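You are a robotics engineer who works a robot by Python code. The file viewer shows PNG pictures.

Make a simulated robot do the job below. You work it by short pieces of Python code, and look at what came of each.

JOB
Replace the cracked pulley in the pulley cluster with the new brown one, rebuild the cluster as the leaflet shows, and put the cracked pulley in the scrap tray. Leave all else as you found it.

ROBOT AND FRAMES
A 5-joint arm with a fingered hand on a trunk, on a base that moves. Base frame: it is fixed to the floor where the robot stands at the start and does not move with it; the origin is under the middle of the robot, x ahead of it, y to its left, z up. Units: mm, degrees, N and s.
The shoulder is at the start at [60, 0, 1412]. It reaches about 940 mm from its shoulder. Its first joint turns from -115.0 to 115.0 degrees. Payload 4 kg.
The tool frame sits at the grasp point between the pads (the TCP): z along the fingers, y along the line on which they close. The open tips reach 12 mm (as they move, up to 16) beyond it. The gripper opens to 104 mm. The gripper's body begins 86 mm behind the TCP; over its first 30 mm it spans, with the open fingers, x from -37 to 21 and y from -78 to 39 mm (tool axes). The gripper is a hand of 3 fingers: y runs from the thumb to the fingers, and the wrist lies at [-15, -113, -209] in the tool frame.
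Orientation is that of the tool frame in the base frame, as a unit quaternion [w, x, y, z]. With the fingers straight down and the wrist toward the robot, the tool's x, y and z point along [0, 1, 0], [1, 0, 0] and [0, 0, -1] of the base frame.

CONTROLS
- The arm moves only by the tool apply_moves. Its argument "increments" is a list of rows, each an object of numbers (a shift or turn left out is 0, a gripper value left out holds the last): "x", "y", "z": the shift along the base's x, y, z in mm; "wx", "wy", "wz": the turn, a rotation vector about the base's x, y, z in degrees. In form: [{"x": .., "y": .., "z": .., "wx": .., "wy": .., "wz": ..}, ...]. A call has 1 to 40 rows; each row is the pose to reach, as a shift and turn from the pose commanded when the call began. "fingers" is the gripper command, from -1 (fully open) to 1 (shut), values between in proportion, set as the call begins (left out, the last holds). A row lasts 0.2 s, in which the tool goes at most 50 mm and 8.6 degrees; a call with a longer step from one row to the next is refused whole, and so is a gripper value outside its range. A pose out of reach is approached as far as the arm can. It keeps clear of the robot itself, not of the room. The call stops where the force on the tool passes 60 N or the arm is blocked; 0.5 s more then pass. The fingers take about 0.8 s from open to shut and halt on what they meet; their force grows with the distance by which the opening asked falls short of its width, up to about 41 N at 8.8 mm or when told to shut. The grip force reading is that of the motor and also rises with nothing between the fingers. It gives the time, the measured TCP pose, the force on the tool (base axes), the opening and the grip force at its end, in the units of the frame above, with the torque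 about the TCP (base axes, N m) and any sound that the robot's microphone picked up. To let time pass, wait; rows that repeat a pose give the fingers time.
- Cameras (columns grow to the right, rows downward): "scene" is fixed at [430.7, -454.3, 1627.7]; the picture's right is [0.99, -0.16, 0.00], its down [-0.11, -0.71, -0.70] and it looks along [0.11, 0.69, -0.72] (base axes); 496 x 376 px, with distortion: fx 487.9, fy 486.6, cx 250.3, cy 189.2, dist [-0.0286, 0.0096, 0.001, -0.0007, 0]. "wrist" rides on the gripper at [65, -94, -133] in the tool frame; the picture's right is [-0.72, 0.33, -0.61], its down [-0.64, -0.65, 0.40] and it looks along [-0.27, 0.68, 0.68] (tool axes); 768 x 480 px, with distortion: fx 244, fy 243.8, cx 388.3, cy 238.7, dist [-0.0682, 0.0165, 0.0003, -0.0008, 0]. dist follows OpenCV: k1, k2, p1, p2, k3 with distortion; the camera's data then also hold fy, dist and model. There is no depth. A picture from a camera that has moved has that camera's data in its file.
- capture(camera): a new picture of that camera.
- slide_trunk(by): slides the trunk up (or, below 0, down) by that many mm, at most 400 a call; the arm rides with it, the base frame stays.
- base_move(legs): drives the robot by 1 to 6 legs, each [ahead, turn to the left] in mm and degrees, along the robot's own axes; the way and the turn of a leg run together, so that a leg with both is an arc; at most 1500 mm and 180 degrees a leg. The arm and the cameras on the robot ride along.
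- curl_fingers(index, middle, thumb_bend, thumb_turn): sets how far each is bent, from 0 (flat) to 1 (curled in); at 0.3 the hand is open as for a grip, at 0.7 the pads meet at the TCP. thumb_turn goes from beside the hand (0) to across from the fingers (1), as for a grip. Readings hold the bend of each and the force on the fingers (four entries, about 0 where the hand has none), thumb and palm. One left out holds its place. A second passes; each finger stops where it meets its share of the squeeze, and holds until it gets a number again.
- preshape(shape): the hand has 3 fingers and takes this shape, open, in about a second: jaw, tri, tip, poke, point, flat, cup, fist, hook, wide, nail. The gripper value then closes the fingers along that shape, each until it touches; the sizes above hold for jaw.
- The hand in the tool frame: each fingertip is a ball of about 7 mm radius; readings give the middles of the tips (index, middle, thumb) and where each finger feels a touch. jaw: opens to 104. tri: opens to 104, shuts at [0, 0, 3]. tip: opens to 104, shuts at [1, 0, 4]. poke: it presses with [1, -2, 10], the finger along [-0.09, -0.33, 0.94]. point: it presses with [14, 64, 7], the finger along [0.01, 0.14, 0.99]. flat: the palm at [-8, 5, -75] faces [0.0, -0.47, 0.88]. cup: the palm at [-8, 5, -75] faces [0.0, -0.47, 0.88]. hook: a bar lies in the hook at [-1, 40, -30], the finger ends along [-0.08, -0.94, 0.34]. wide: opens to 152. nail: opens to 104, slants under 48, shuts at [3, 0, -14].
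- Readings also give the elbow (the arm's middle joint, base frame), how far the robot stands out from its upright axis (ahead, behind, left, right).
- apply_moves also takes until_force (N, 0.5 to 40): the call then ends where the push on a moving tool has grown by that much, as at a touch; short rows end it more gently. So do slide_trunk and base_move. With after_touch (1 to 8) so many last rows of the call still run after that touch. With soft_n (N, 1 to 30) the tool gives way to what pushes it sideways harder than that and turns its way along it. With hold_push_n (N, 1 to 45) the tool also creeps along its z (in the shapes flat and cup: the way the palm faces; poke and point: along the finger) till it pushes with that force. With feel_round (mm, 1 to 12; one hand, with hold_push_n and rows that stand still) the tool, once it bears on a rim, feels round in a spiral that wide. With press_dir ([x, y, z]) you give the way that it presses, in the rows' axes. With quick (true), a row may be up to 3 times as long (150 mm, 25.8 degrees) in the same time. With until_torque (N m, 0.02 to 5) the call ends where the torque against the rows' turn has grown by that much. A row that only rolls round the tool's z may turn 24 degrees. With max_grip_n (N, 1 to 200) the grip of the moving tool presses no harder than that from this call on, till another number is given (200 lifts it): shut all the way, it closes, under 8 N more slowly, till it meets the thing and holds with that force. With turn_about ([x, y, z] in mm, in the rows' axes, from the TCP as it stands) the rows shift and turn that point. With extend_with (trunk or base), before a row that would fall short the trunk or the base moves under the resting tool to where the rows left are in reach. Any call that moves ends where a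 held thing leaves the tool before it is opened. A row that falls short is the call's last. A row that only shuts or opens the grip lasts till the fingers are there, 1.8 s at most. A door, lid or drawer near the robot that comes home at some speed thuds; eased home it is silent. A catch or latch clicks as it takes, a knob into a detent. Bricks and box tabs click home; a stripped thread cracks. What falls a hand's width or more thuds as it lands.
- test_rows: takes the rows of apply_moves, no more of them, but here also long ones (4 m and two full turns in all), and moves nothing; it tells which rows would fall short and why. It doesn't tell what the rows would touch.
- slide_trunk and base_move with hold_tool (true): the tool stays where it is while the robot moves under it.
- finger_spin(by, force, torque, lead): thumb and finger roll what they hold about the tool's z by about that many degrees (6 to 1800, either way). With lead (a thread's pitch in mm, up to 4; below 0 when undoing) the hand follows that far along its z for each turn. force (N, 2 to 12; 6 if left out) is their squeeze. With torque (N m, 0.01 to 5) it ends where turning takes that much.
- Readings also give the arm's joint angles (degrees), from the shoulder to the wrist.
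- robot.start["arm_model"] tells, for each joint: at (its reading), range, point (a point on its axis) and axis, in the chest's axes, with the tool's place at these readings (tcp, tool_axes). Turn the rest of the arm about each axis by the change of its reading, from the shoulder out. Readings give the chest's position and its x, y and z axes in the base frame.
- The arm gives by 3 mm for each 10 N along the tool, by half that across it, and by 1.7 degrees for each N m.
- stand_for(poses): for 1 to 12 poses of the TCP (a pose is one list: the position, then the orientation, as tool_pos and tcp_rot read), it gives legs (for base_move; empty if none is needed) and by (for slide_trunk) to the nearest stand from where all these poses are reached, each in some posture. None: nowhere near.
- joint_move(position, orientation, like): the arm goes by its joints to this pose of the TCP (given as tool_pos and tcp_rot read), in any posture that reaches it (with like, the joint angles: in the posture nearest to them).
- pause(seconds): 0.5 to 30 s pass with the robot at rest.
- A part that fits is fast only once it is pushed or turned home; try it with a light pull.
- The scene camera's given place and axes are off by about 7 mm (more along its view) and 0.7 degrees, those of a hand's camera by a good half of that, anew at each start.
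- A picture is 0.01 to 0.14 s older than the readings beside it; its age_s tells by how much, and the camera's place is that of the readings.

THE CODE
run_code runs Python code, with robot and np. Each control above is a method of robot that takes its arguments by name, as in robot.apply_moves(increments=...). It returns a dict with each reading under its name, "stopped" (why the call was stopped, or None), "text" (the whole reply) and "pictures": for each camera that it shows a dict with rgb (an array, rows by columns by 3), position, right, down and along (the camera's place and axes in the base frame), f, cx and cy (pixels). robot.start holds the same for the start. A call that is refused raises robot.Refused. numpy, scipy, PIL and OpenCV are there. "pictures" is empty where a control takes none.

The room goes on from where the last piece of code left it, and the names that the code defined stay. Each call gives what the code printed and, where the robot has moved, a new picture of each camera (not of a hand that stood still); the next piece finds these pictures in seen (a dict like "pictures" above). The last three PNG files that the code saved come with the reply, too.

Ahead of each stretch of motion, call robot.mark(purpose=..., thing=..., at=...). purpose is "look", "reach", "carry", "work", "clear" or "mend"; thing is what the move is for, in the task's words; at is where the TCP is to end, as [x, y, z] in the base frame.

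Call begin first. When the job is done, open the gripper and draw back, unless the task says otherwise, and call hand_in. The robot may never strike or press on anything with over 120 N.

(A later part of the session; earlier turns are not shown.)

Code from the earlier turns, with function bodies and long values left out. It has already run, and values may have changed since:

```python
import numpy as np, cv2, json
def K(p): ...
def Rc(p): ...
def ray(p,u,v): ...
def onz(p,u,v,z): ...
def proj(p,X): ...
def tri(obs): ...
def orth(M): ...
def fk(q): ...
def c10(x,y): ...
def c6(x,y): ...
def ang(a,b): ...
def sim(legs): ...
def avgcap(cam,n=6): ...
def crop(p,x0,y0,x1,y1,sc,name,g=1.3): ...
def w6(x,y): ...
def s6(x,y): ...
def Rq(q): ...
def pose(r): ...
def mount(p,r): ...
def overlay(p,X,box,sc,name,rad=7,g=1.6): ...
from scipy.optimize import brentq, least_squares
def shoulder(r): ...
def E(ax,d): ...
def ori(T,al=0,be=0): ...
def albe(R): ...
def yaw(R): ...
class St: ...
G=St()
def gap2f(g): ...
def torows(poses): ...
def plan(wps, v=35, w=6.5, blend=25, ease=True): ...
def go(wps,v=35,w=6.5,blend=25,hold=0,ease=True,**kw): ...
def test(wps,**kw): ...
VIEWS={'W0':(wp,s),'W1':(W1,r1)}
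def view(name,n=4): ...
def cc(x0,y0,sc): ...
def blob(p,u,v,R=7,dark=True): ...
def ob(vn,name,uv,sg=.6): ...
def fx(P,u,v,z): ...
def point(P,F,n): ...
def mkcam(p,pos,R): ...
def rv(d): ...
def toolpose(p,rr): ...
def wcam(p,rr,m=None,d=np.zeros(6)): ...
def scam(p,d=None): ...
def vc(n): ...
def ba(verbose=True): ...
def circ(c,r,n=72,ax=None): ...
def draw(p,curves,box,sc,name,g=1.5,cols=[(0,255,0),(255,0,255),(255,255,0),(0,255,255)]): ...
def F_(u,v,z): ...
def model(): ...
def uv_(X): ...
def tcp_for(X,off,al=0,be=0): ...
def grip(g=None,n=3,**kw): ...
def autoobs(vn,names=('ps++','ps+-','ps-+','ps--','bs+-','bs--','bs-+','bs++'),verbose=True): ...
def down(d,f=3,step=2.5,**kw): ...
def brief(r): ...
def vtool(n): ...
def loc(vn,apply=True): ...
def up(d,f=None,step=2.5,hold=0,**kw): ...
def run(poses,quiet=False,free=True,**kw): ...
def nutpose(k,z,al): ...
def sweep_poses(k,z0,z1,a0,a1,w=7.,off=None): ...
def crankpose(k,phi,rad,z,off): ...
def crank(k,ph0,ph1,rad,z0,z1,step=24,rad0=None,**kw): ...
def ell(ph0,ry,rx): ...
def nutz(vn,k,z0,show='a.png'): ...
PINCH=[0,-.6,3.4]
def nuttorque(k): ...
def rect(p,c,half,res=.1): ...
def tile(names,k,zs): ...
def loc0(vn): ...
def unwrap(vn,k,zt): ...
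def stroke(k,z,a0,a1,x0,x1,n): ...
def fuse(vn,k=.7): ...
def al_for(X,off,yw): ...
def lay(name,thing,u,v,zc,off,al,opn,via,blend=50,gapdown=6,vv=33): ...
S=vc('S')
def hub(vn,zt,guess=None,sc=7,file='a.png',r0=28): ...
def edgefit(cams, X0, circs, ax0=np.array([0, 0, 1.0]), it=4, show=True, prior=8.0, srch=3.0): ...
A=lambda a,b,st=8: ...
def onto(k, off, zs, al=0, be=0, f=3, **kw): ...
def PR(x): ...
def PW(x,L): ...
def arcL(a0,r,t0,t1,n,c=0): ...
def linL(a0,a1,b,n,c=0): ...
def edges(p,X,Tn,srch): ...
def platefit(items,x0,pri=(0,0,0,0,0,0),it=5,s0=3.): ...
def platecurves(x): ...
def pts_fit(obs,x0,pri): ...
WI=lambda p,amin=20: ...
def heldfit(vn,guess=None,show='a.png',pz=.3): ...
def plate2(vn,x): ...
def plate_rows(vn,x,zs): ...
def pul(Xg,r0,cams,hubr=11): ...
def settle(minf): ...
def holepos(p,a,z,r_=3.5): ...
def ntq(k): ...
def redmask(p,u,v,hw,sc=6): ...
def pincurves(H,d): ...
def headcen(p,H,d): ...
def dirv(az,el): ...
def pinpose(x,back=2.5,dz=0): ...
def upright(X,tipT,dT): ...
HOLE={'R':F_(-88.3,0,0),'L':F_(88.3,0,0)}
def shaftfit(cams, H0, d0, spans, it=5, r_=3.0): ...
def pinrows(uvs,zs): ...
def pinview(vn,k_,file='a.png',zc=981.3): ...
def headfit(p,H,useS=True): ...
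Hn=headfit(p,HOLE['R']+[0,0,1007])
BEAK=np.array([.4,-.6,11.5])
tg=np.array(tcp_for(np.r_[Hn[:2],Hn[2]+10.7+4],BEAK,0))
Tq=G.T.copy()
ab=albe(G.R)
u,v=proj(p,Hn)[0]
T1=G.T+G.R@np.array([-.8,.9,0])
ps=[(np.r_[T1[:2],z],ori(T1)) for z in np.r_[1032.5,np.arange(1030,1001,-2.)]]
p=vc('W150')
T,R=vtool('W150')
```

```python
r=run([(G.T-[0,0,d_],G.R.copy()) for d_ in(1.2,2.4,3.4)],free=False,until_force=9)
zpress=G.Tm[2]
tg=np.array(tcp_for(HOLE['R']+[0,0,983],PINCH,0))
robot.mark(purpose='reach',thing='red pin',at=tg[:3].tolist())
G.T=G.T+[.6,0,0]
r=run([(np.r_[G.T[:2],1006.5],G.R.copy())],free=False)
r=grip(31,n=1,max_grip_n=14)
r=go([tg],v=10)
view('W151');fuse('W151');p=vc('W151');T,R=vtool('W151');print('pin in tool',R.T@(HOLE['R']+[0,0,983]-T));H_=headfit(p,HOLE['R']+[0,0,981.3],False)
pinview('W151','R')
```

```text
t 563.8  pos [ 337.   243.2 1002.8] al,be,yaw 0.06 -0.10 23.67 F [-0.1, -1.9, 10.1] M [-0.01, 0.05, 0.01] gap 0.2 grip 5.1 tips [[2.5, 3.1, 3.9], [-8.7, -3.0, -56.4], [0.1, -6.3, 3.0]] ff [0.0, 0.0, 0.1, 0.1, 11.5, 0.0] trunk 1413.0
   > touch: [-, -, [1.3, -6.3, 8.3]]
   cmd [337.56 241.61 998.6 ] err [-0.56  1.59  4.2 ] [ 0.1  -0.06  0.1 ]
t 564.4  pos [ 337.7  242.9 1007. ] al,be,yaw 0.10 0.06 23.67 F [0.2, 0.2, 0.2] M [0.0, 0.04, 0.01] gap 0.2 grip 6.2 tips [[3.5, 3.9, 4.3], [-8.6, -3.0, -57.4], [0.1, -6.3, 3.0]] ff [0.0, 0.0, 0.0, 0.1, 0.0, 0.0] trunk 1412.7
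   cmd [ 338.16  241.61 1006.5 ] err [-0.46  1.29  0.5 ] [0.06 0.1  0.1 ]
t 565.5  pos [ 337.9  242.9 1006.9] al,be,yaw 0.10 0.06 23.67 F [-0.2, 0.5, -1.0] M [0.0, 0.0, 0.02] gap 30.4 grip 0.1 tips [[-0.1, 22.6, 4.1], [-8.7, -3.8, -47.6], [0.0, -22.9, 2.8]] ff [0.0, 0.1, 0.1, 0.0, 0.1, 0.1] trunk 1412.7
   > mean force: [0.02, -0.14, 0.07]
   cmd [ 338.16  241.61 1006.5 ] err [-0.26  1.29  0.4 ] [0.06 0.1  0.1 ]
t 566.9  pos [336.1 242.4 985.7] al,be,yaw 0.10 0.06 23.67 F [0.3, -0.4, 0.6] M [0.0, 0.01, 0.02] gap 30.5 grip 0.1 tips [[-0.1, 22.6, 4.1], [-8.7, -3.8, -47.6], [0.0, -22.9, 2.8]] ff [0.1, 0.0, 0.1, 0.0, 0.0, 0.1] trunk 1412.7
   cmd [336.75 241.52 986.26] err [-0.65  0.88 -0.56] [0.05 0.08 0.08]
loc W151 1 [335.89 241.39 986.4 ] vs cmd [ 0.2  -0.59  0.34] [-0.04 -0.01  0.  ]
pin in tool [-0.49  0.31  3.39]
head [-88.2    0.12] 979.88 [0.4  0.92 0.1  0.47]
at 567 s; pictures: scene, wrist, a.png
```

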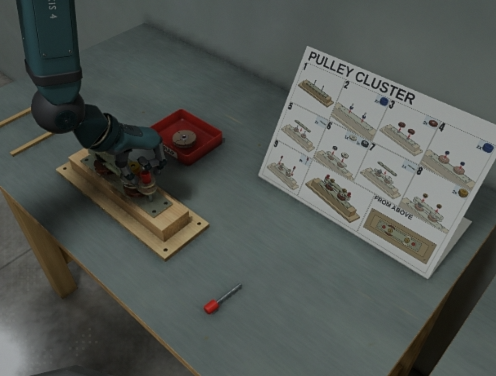

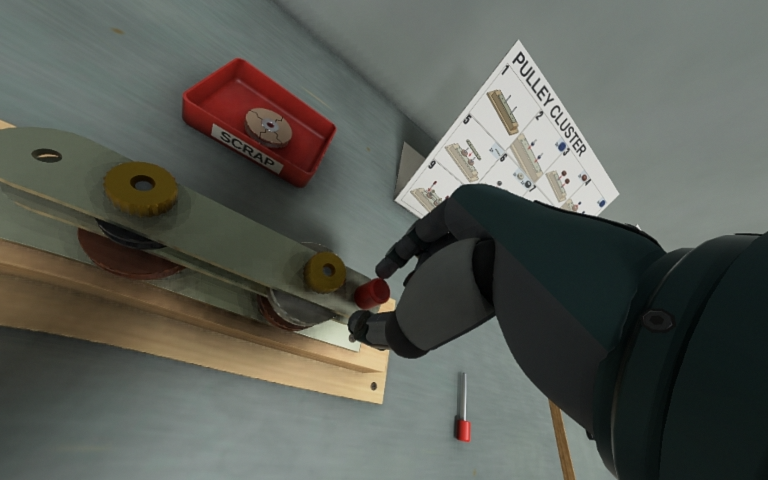

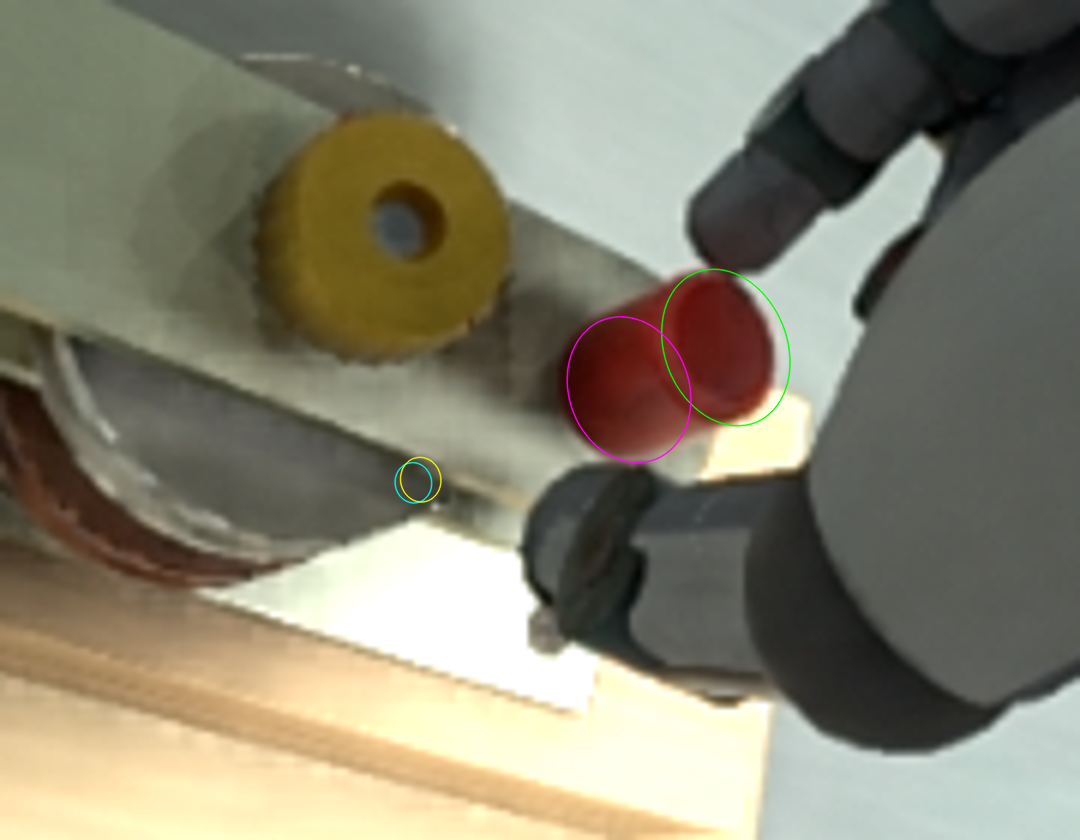

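```python
robot.mark(purpose='work',thing='red pin',at=(G.T+[0,0,1.5]).tolist())
r=grip(None,n=2,max_grip_n=12);f0=np.array(r['mean force']) if 'mean force' in r else 0
view('W152');z0=G.T[2]
r=run([(G.T+[0,0,d_],G.R.copy()) for d_ in(.5,1.,1.5,1.5,1.5)],free=False)
view('W153');ims=[]
for vn in('W152','W153'):
    crop(VIEWS[vn][0],295,240,415,340,5,'t.png',1.6);ims.append(cv2.imread('t.png'))
cv2.imwrite('a.png',np.hstack(ims))
```

```text
t 568.6  pos [337.4 240.8 986. ] al,be,yaw 0.19 0.13 23.51 F [1.3, 1.2, -0.1] M [-0.02, -0.02, -0.02] gap 12.5 grip 12.2 tips [[1.5, 12.1, 3.6], [-9.4, -3.5, -54.6], [-0.1, -16.3, 2.7]] ff [12.0, 0.0, 0.0, 0.0, 10.2, 0.0] trunk 1412.7
   > mean force: [1.08, 0.15, 0.09]
   > touch: [[0.4, 8.0, 4.2], -, [0.1, -9.6, 3.0]]
   cmd [336.14 241.43 986.35] err [ 1.26 -0.63 -0.35] [ 0.11  0.15 -0.1 ]
t 570.1  pos [336.9 240.7 986.5] al,be,yaw 0.25 0.03 23.57 F [2.2, 0.3, -3.2] M [0.03, -0.01, 0.0] gap 12.7 grip 12.1 tips [[1.5, 12.1, 3.6], [-7.4, -2.3, -59.4], [1.5, -14.6, 1.8]] ff [11.5, 0.0, 0.0, 0.0, 9.2, 0.0] trunk 1413.4
   > mean force: [1.76, 0.44, -3.28]
   > touch: [[0.8, 7.0, 3.6], -, [-0.6, -10.5, 2.1]]
   cmd [336.14 241.43 987.85] err [ 0.76 -0.73 -1.35] [ 0.21  0.08 -0.03]
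at 570 s; pictures: scene, wrist, t.png, a.png
```

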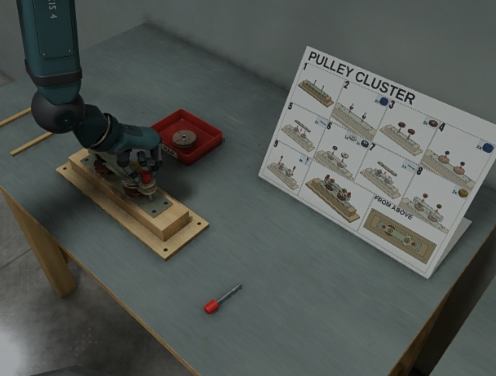

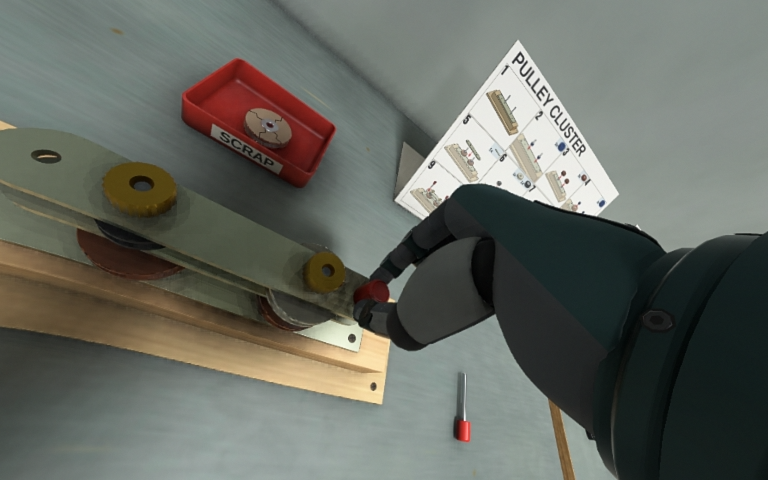

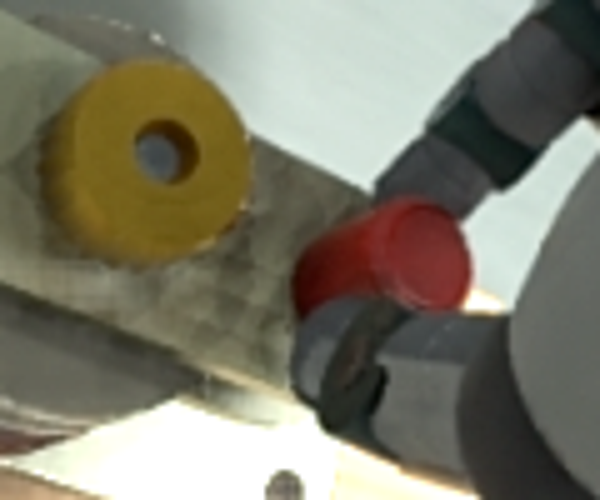

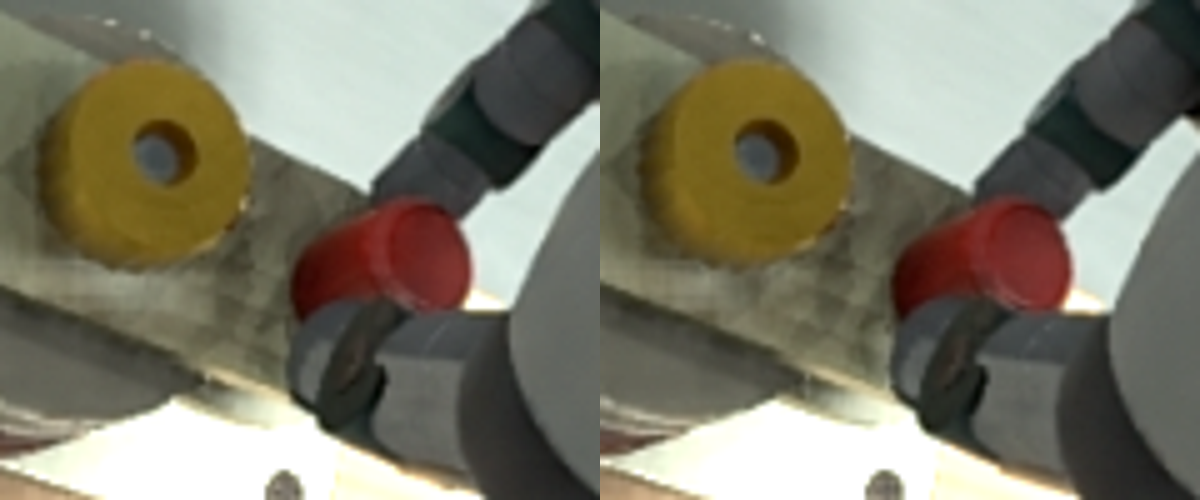

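```python
xA=np.array([429.3,7.3,869,33.8,0]);tg=pinpose(xA,back=3.,dz=.3);print(tg)
robot.mark(purpose='clear',thing='red pin',at=(G.T+[0,0,35]).tolist())
r=grip(33,n=1)
if np.linalg.norm(r['force'])<4:
    Tq=G.T.copy()
    robot.mark(purpose='reach',thing='red pin',at=tg[:3].tolist())
    r=go([np.r_[Tq+[0,0,34],0,0],[405,120,1010,22,0],tg+[0,0,85,0,0],tg+[0,0,22,0,0]],blend=22,v=36,w=7.5,max_grip_n=18)
    view('W154');p=vc('W154');u,v=proj(p,xA[:3]+20*dirv(*xA[3:]))[0]
    draw(p,pincurves(xA[:3],dirv(*xA[3:])),(u-80,v-80,u+80,v+80),6,'a.png',1.3)
```

```text
[425.13   3.79 871.59  45.4    0.  ]
t 571.8  pos [336.9 240.8 986.5] al,be,yaw 0.19 0.13 23.57 F [-0.6, -0.6, 0.7] M [0.01, 0.02, 0.03] gap 34.4 grip 0.1 tips [[0.5, 23.7, 4.4], [-9.5, -2.8, -47.7], [0.3, -24.2, 3.4]] ff [0.0, 0.1, 0.1, 0.0, 0.0, 0.1] trunk 1412.0
   > mean force: [0.34, 0.09, 0.38]
   cmd [336.14 241.43 987.85] err [ 0.76 -0.63 -1.35] [ 0.11  0.15 -0.03]
t 575.7  pos [425.1   5.3 892.6] al,be,yaw 45.61 0.30 -56.19 F [0.1, 0.3, 0.4] M [0.0, 0.02, 0.0] gap 34.3 grip 0.1 tips [[0.5, 23.7, 4.4], [-9.0, -4.3, -48.1], [0.3, -24.2, 3.4]] ff [0.0, 0.0, 0.0, 0.1, 0.0, 0.1] trunk 1412.0
   cmd [425.12   4.09 893.39] err [-0.02  1.21 -0.79] [ 0.29 -0.    0.01]
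at 576 s; pictures: scene, wrist, a.png
```

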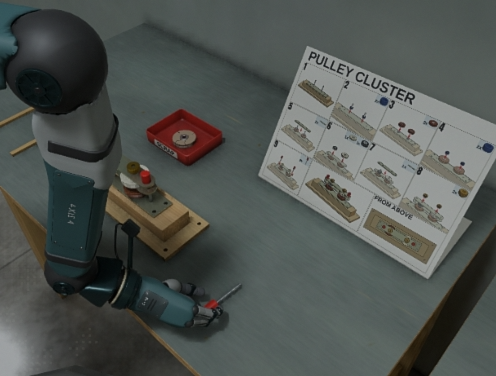

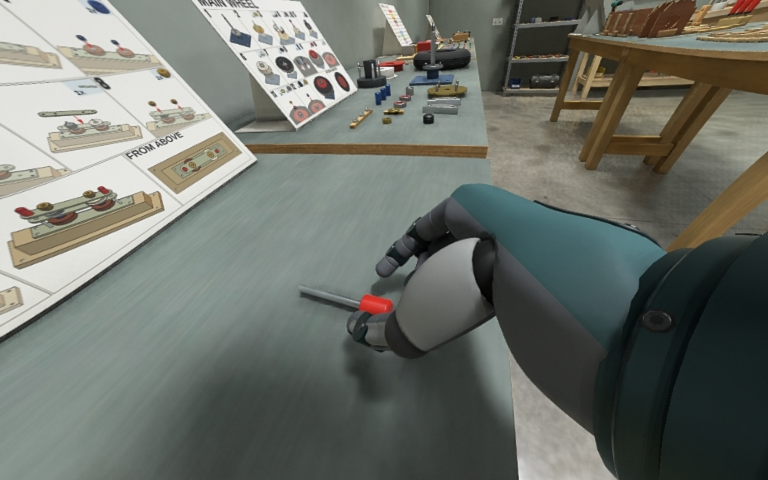

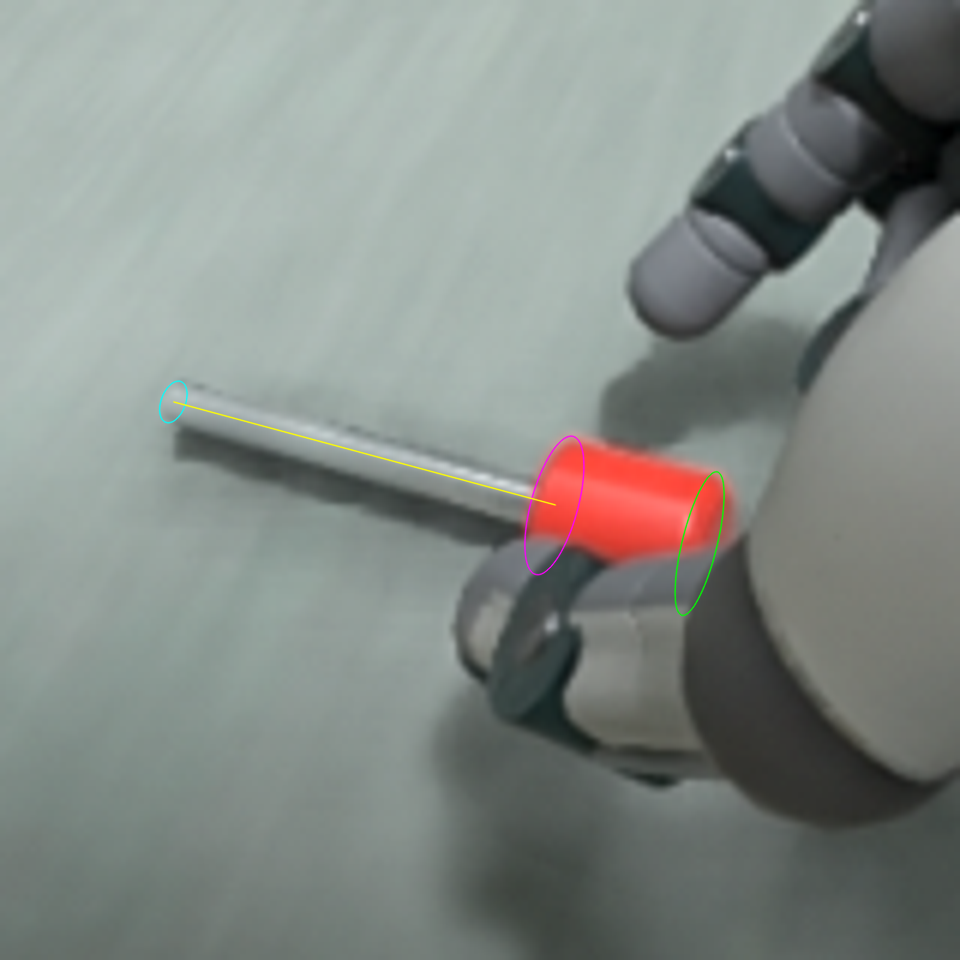

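```python
T,R=vtool('W154');print(T,G.T);az=33.8
xA2=xA.copy();xA2[:3]+=(G.T-T)*.5-1.0*dirv(az,0);tg=pinpose(xA2,back=2.5,dz=.3);print(tg)
r=go([tg+[0,0,12,0,0],tg+[0,0,4,0,0]],v=12,blend=6)
r=down(7,2.,1.5)
view('W155')
r=grip(None,n=2,max_grip_n=18);settle(6)
view('W156');p=vc('W156');T,R=vtool('W156');Hh=T+R@PINCH+2*dirv(az,0);u,v=proj(p,Hh+20*dirv(az,0))[0]
draw(p,pincurves(Hh,dirv(az,0)),(u-80,v-80,u+80,v+80),6,'a.png',1.3)
```

```text
[424.69   5.29 892.73] [425.12   4.09 893.39]
[424.94   2.91 871.6   45.18   0.  ]
t 576.7  pos [424.6   4.3 876. ] al,be,yaw 45.53 0.21 -56.26 F [0.3, 0.4, 0.7] M [-0.02, 0.02, -0.02] gap 34.3 grip 0.0 tips [[0.5, 23.7, 4.4], [-9.0, -4.3, -48.1], [0.3, -24.2, 3.4]] ff [0.1, 0.1, 0.0, 0.0, 0.0, 0.0] trunk 1412.0
   cmd [424.87   3.19 875.68] err [-0.27  1.11  0.32] [ 0.3  -0.14 -0.05]
t 578.1 STOP pos [424.5   4.3 871.5] al,be,yaw 45.50 0.11 -56.30 F [0.7, 0.5, 2.0] M [-0.01, -0.02, -0.03] gap 34.6 grip 0.2 tips [[0.5, 23.7, 4.4], [-9.0, -4.3, -48.1], [-0.4, -25.6, 2.8]] ff [1.3, 0.1, 0.0, 0.0, 0.5, 0.0] trunk 1411.9
   > touch: [[-5.4, 24.9, 11.0], -, [-5.3, -25.8, 11.0]]
   > stopped in row 5: the force on the tool changed by as much as was asked; the commanded pose now lies on the row's line, as far along as the tool got
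   cmd [424.87   3.19 871.5 ] err [-0.37  1.11  0.  ] [ 0.2  -0.17 -0.08]
t 579.0  pos [424.4   4.3 871.7] al,be,yaw 45.53 0.21 -56.26 F [0.3, -0.4, 1.5] M [-0.02, -0.03, 0.0] gap 15.1 grip 0.0 tips [[0.1, 12.7, 4.5], [-9.3, -3.1, -46.9], [0.0, -18.0, 3.2]] ff [1.5, 0.1, 0.0, 0.0, 1.2, 0.0] trunk 1412.0
   > mean force: [0.12, -0.05, 1.31]
   > touch: [[-3.0, 11.0, 8.9], -, [-4.9, -16.0, 8.2]]
   cmd [424.87   3.19 871.5 ] err [-0.47  1.11  0.2 ] [ 0.3  -0.14 -0.04]
t 579.5  pos [424.4   4.5 871.5] al,be,yaw 45.53 0.21 -56.26 F [-1.2, -0.2, 1.3] M [0.0, -0.03, 0.02] gap 13.2 grip 8.4 tips [[1.1, 10.6, 4.0], [-8.6, -2.6, -49.8], [0.3, -17.3, 3.9]] ff [11.3, 0.1, 0.0, 0.0, 12.0, 0.0] trunk 1411.9
   > mean force: [-0.42, -0.31, 1.27]
   > touch: [[0.8, 6.4, 5.2], -, [-0.2, -12.2, 3.2]]
at 580 s; pictures: scene, wrist, a.png
```

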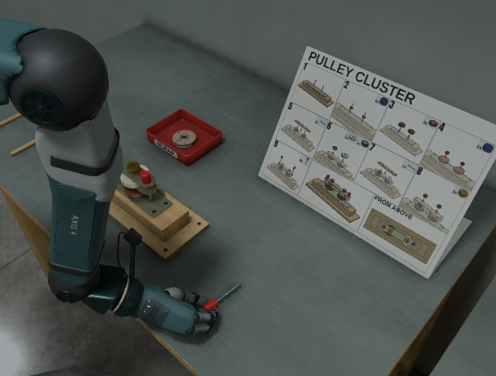

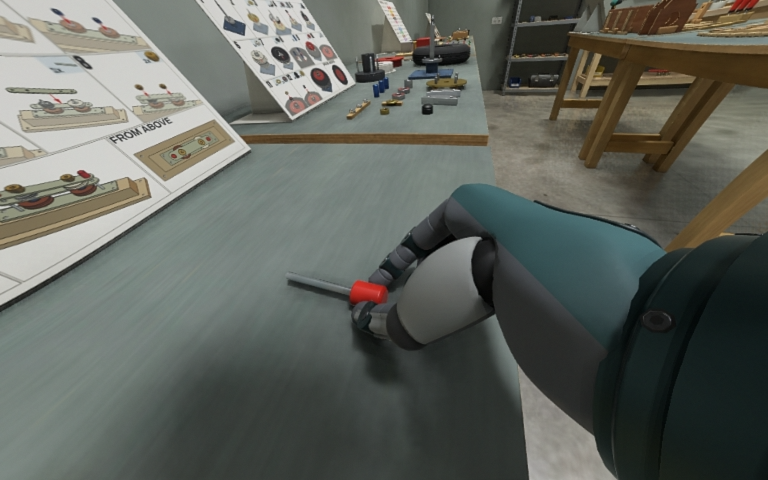

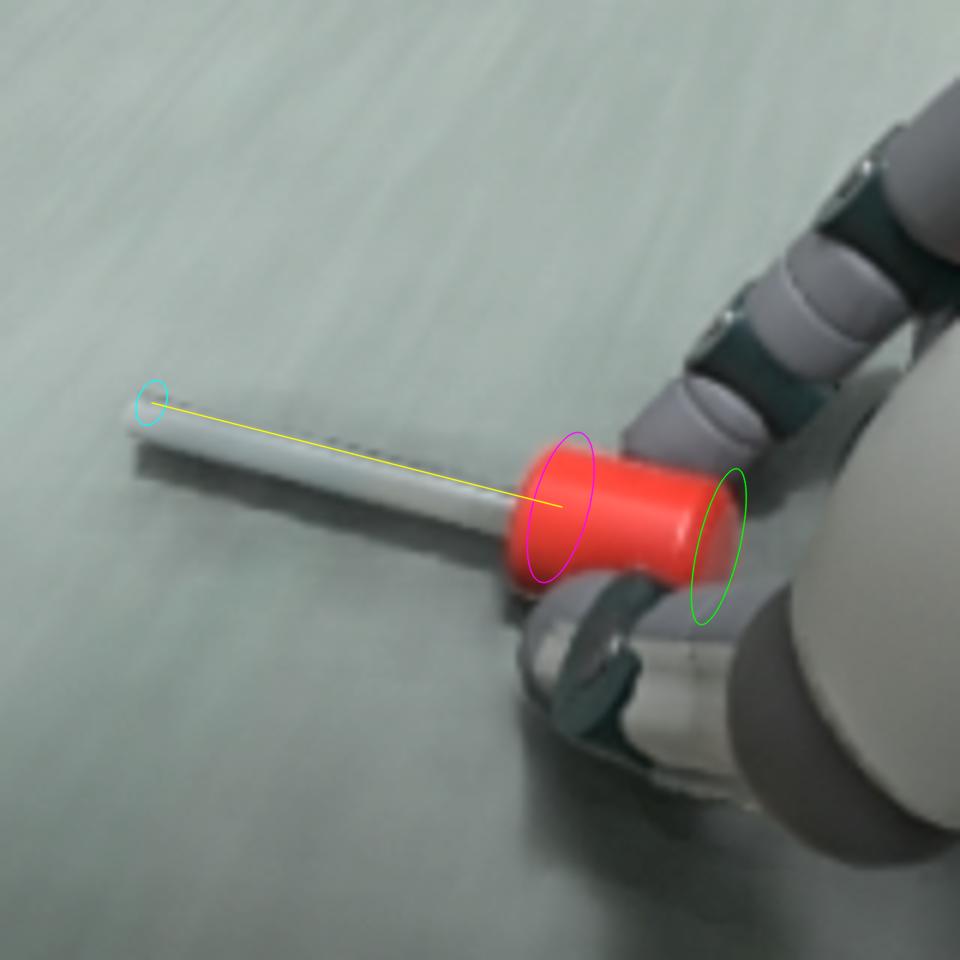

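```python
dT=R.T@dirv(az,0);HT=np.array([0,-3.2,3.4])+2.5*dT;TIP=HT+70*dT;print(dT,TIP)
tg=upright(HOLE['L']+[0,0,978],TIP,dT);print(tg)
Tq=G.T.copy()
wps=[np.r_[Tq+[0,0,60],44,0],[400,110,1050,5,0],[290,290,1090,-32,0],tg+[6,-8,34,2,0],tg]
ps=plan(wps,v=32,w=7.3,blend=40);tx=robot.test_rows(increments=torows(ps))['text'];print(len(ps),tx)
print([np.round(np.r_[uv_(T_+R_@TIP),(T_+R_@TIP)[2]]).tolist() for T_,R_ in ps[::2]])
qs=upright(HOLE['L']+[0,0,938],TIP,dT)
if tx.startswith('every row') and len(ps)<=40:
    robot.mark(purpose='carry',thing='red pin',at=qs[:3].tolist())
    r=run(ps)
    view('W157');fuse('W157');print(G.T,albe(G.R))
    p=vc('W157');T,R=vtool('W157');Hh=T+R@HT;d=R@dT;u,v=proj(p,Hh+40*d)[0]
    draw(p,pincurves(Hh,d)+[circ(HOLE['L']+[0,0,969.6],3.5)],(u-90,v-70,u+90,v+70),6,'a.png',1.4)
    S['rgb']=avgcap('scene',10)['rgb'];us,vs=proj(S,Hh+40*d)[0]
    draw(S,pincurves(Hh,d)+[circ(HOLE['L']+[0,0,969.6],3.5)],(us-30,vs-35,us+30,vs+35),14,'b.png',1.6)
```

```text
[ 0.7  -0.    0.71] [50.97 -3.21 54.96]
[ 224.1   382.49 1052.92  -44.68   -0.01]
29 every row is in reach
fingertips at the last pose, as now bent (base frame): [[225.0, 392.0, 1050.0], [196.0, 375.0, 1095.0], [228.0, 366.0, 1051.0]]
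[[-332.0, -3.0, 879.0], [-322.0, -0.0, 925.0], [-284.0, 8.0, 949.0], [-249.0, 11.0, 965.0], [-219.0, 9.0, 980.0], [-191.0, 4.0, 992.0], [-162.0, -3.0, 999.0], [-130.0, -12.0, 1002.0], [-101.0, -19.0, 1004.0], [-75.0, -23.0, 1006.0], [-48.0, -23.0, 1010.0], [-18.0, -19.0, 1014.0], [24.0, -12.0, 1014.0], [76.0, -3.0, 1005.0], [88.0, 0.0, 978.0]]
t 585.7  pos [ 224.   383.  1053.1] al,be,yaw -44.92 -0.16 98.01 F [-0.5, 0.0, -0.9] M [0.0, 0.04, 0.03] gap 12.3 grip 8.5 tips [[0.7, 10.9, 3.6], [-9.0, -1.4, -58.3], [1.5, -17.2, 3.4]] ff [6.6, 0.0, 0.0, 0.0, 6.7, 0.0] trunk 1412.0
   > touch: [[0.0, 6.2, 4.0], -, [0.8, -11.3, 3.1]]
   cmd [ 224.08  382.59 1052.95] err [-0.08  0.41  0.15] [ 0.15 -0.17  0.06]
loc W157 4 [ 223.57  382.17 1053.45] vs cmd [-0.28 -0.07 -0.27] [-0.03  0.02 -0.02]
[ 223.72  382.3  1053.3 ] (np.float64(-44.84642869399114), np.float64(-0.04784910549381457))
at 586 s; pictures: scene, wrist, a.png, b.png
```

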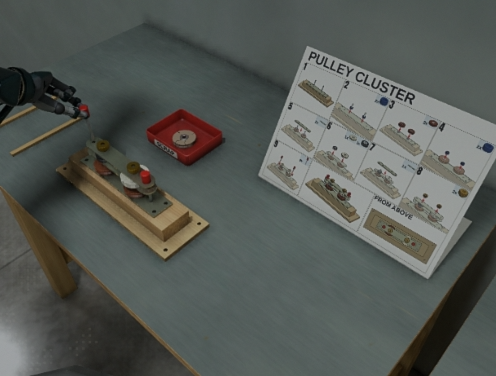

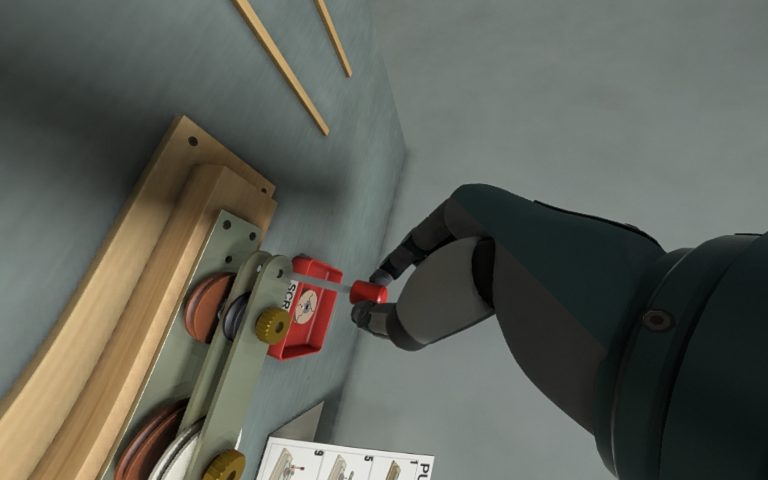

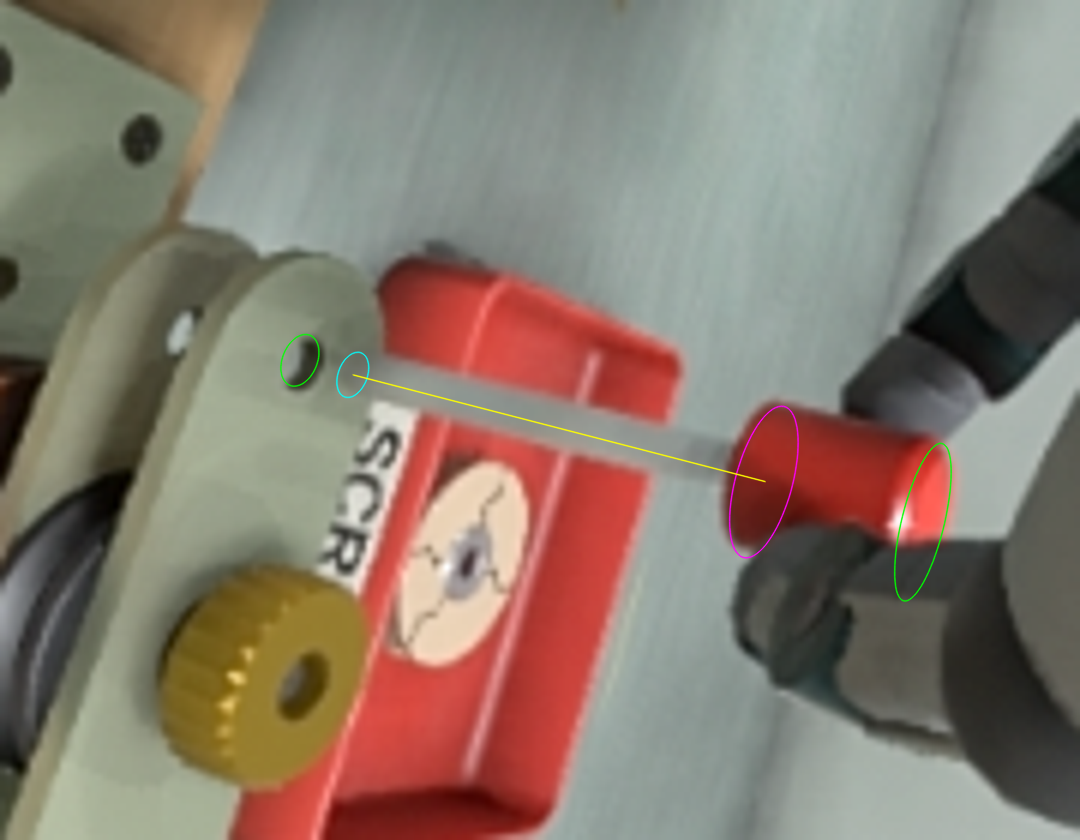

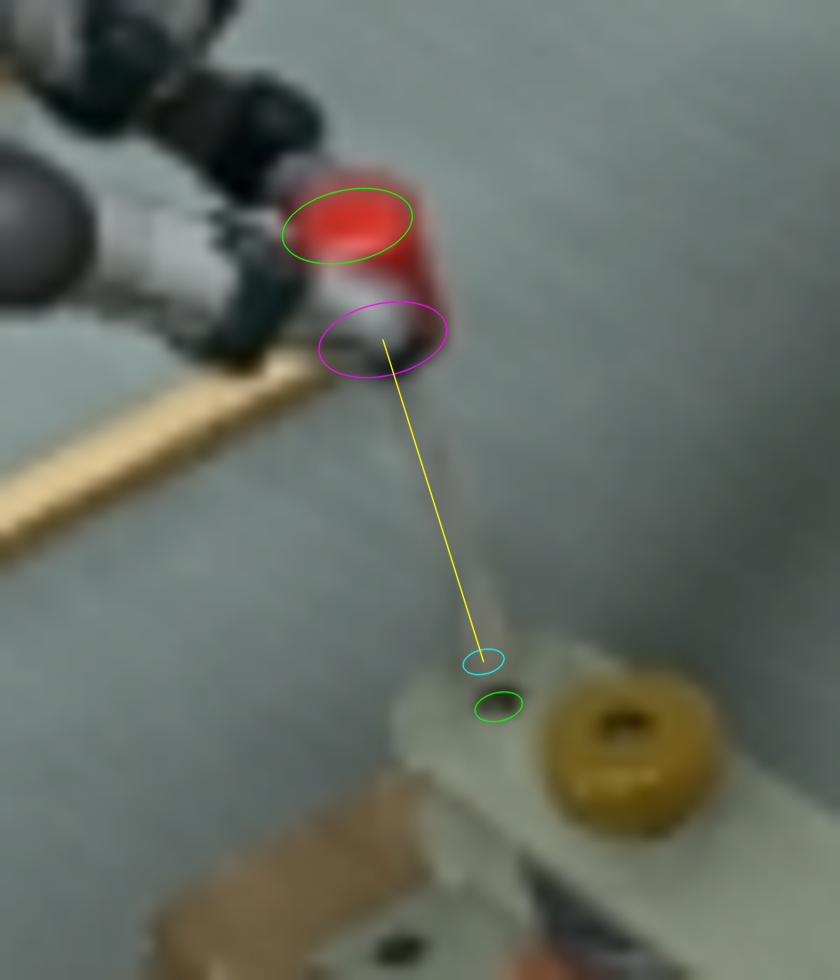

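```python
S['rgb']=avgcap('scene',24)['rgb']
x0_,y0_=int(us-15),int(vs-20);a_=S['rgb'][y0_:y0_+45,x0_:x0_+32].astype(np.float32);a_=cv2.resize(a_,None,fx=20,fy=20,interpolation=cv2.INTER_CUBIC)
m_=np.median(a_.reshape(-1,3),0);im=np.clip((a_-m_)*7+128,0,255).astype(np.uint8)[...,::-1].copy()
H1,d1=shaftfit([p,S],Hh,d,[np.arange(14,66,2),np.arange(26,66,2)])
tip1=H1+70*d1;print('head',uv_(H1),'tip',uv_(tip1),tip1[2],'pred tip',uv_(Hh+70*d))
for c_,col in((np.array([H1+15*d1,tip1]),(0,255,255)),(circ(HOLE['L']+[0,0,969.6],3.5),(0,255,0))):
    cv2.polylines(im,[np.int32((proj(S,c_)+.5-[x0_,y0_])*20)],False,col,1,cv2.LINE_AA)
cv2.imwrite('b.png',im)
draw(p,pincurves(H1,d1)+[circ(HOLE['L']+[0,0,969.6],3.5),circ(HOLE['L']+[0,0,951.6],3.5)],(250,245,360,305),10,'a.png',1.4)
print(holepos(p,88.3,969.6),holepos(p,88.3,951.6))
for vn in('W149','W150','W151','W153'): print(vn,holepos(vc(vn),88.3,969.6))
```

```text
n [25, 7] res 0.11 tilt 1.99
head [89.18  0.33] tip [88.7   2.71] 978.5808084136361 pred tip [88.24 -0.24]
[87.83  1.86] [86.92  0.18]
W149 [88.2   0.77]
W150 [87.26  0.57]
W151 [89.    1.34]
W153 [88.14  0.91]
at 586 s; pictures: b.png, a.png
```

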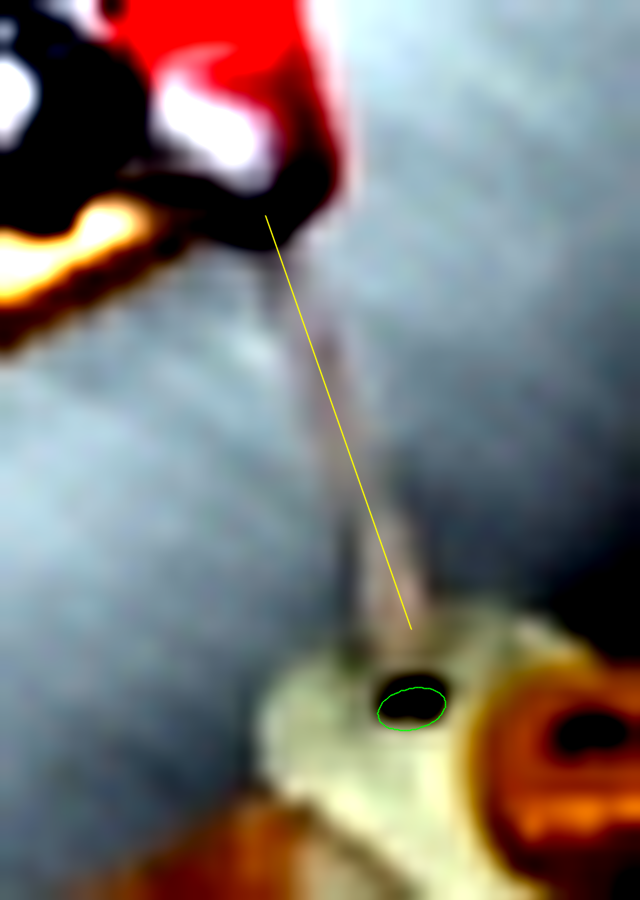

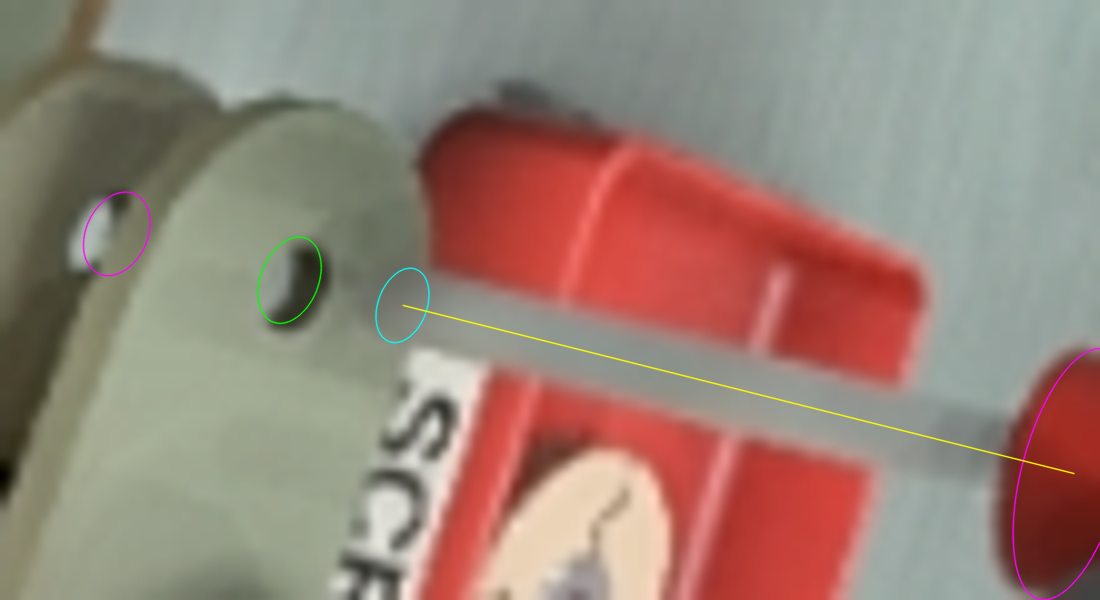

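```python
T,R=vtool('W157');tipw=F_(88.35,.6,978.4);Hw=F_(89.0,.2,1048.4);dT=R.T@((tipw-Hw)/np.linalg.norm(tipw-Hw));TIP=R.T@(tipw-T)
def pinline(X0,dW,zs):
    out=[];dW=dW/np.linalg.norm(dW)
    for z in zs:
        X=X0+dW*(z-X0[2])/dW[2]
        f=lambda ab:(ori(tcp_for(X,TIP,*ab)[:3],*ab)@dT-dW)[:2]
        ab=least_squares(f,[-45,0]).x;q=np.array(tcp_for(X,TIP,*ab));out.append((q[:3],ori(q[:3],*ab)))
    print(q);return out
X0=F_(88.05,.65,969.);dW=F_(87.8,-.25,951)-X0
ps=pinline(X0,dW,[977.5,976,974,972,970.5,969.2,967.8,965.5,962,958,955,953,951.7,950.4,949,947,945,943])
robot.mark(purpose='carry',thing='red pin',at=ps[-1][0].tolist())
r=run(ps,free=False,until_force=4)
view('W158');fuse('W158');p=vc('W158');T,R=vtool('W158');tp=T+R@TIP;print('tip',uv_(tp),tp[2])
Hh=tp-70*(R@dT);u,v=proj(p,Hh+40*R@dT)[0]
draw(p,pincurves(Hh,R@dT)+[circ(HOLE['L']+[0,0,969.6],3.5),circ(HOLE['L']+[0,0,951.6],3.5)],(u-70,v-50,u+70,v+50),8,'a.png',1.4)
```

```text
[ 226.08  383.77 1018.    -42.37    1.8 ]
t 590.1 STOP pos [ 226.   384.6 1020. ] al,be,yaw -42.43 1.67 97.47 F [-0.6, 0.5, -1.9] M [0.01, 0.01, -0.01] gap 12.3 grip 13.4 tips [[0.9, 9.6, 4.0], [-9.0, -1.4, -58.3], [1.0, -16.0, 1.9]] ff [12.5, 0.0, 0.0, 0.0, 12.4, 0.1] trunk 1411.9
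   > touch: [[1.8, 6.7, 4.2], -, [1.3, -11.8, 2.8]]
   > stopped in row 18: the force on the tool changed by as much as was asked; the commanded pose now lies on the row's line, as far along as the tool got
   cmd [ 226.15  383.86 1020.03] err [-0.15  0.74 -0.03] [ 0.14 -0.04  0.01]
loc W158 4 [ 226.32  384.11 1019.72] vs cmd [-0.09  0.35  0.15] [-0.02  0.   -0.01]
tip [87.88 -0.01] 944.7025985422032
at 590 s; pictures: scene, wrist, a.png
```

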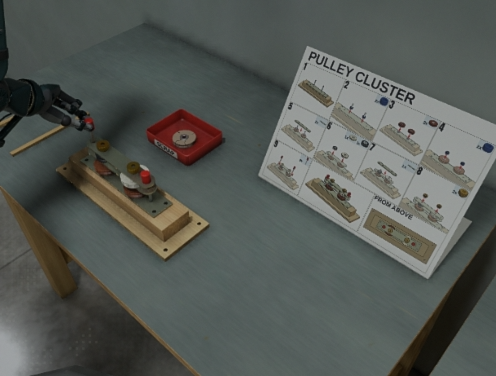

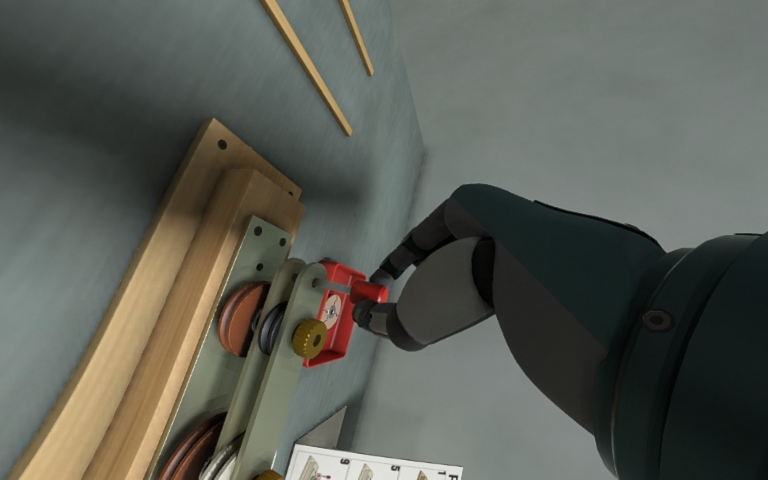

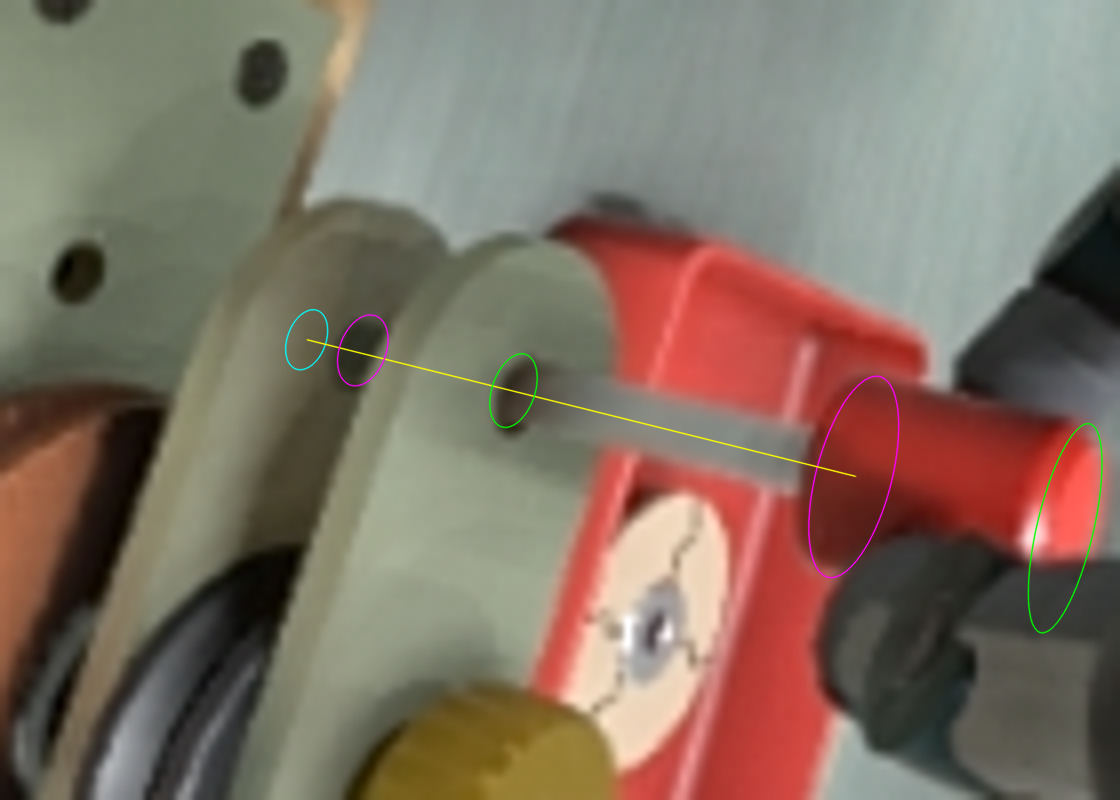

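```python
robot.mark(purpose='clear',thing='red pin',at=(G.T+[0,0,27]).tolist())
r=grip(31,n=1)
view('W159');fuse('W159');p=vc('W159');S['rgb']=avgcap('scene',10)['rgb']
draw(p,pincurves(HOLE['L']+[0,0,1014.7],np.array([0,0,-1.]))+[circ(HOLE['L']+[0,0,969.6],3.5),circ(HOLE['L']+[0,0,951.6],3.5)],(u-70,v-50,u+70,v+50),8,'a.png',1.4)
us,vs=proj(S,HOLE['L']+[0,0,1000])[0];draw(S,pincurves(HOLE['L']+[0,0,1014.7],np.array([0,0,-1.]))[:2],(us-25,vs-25,us+25,vs+25),16,'b.png',1.6)
```

```text
t 591.4  pos [ 226.2  385.  1020. ] al,be,yaw -42.43 1.67 97.47 F [-0.1, 0.0, -0.6] M [0.0, -0.01, -0.04] gap 31.3 grip 0.0 tips [[0.0, 22.6, 3.7], [-8.6, -4.2, -48.1], [0.4, -24.7, 2.8]] ff [0.0, 0.0, 0.0, 0.0, 0.1, 0.0] trunk 1412.0
   > mean force: [0.26, -0.03, -0.75]
   cmd [ 226.27  384.03 1019.81] err [-0.07  0.97  0.19] [0.05 0.02 0.04]
loc W159 3 [ 226.31  384.18 1020.59] vs cmd [0.16 0.16 0.22] [ 0.01 -0.01  0.01]
at 591 s; pictures: scene, wrist, a.png, b.png
```

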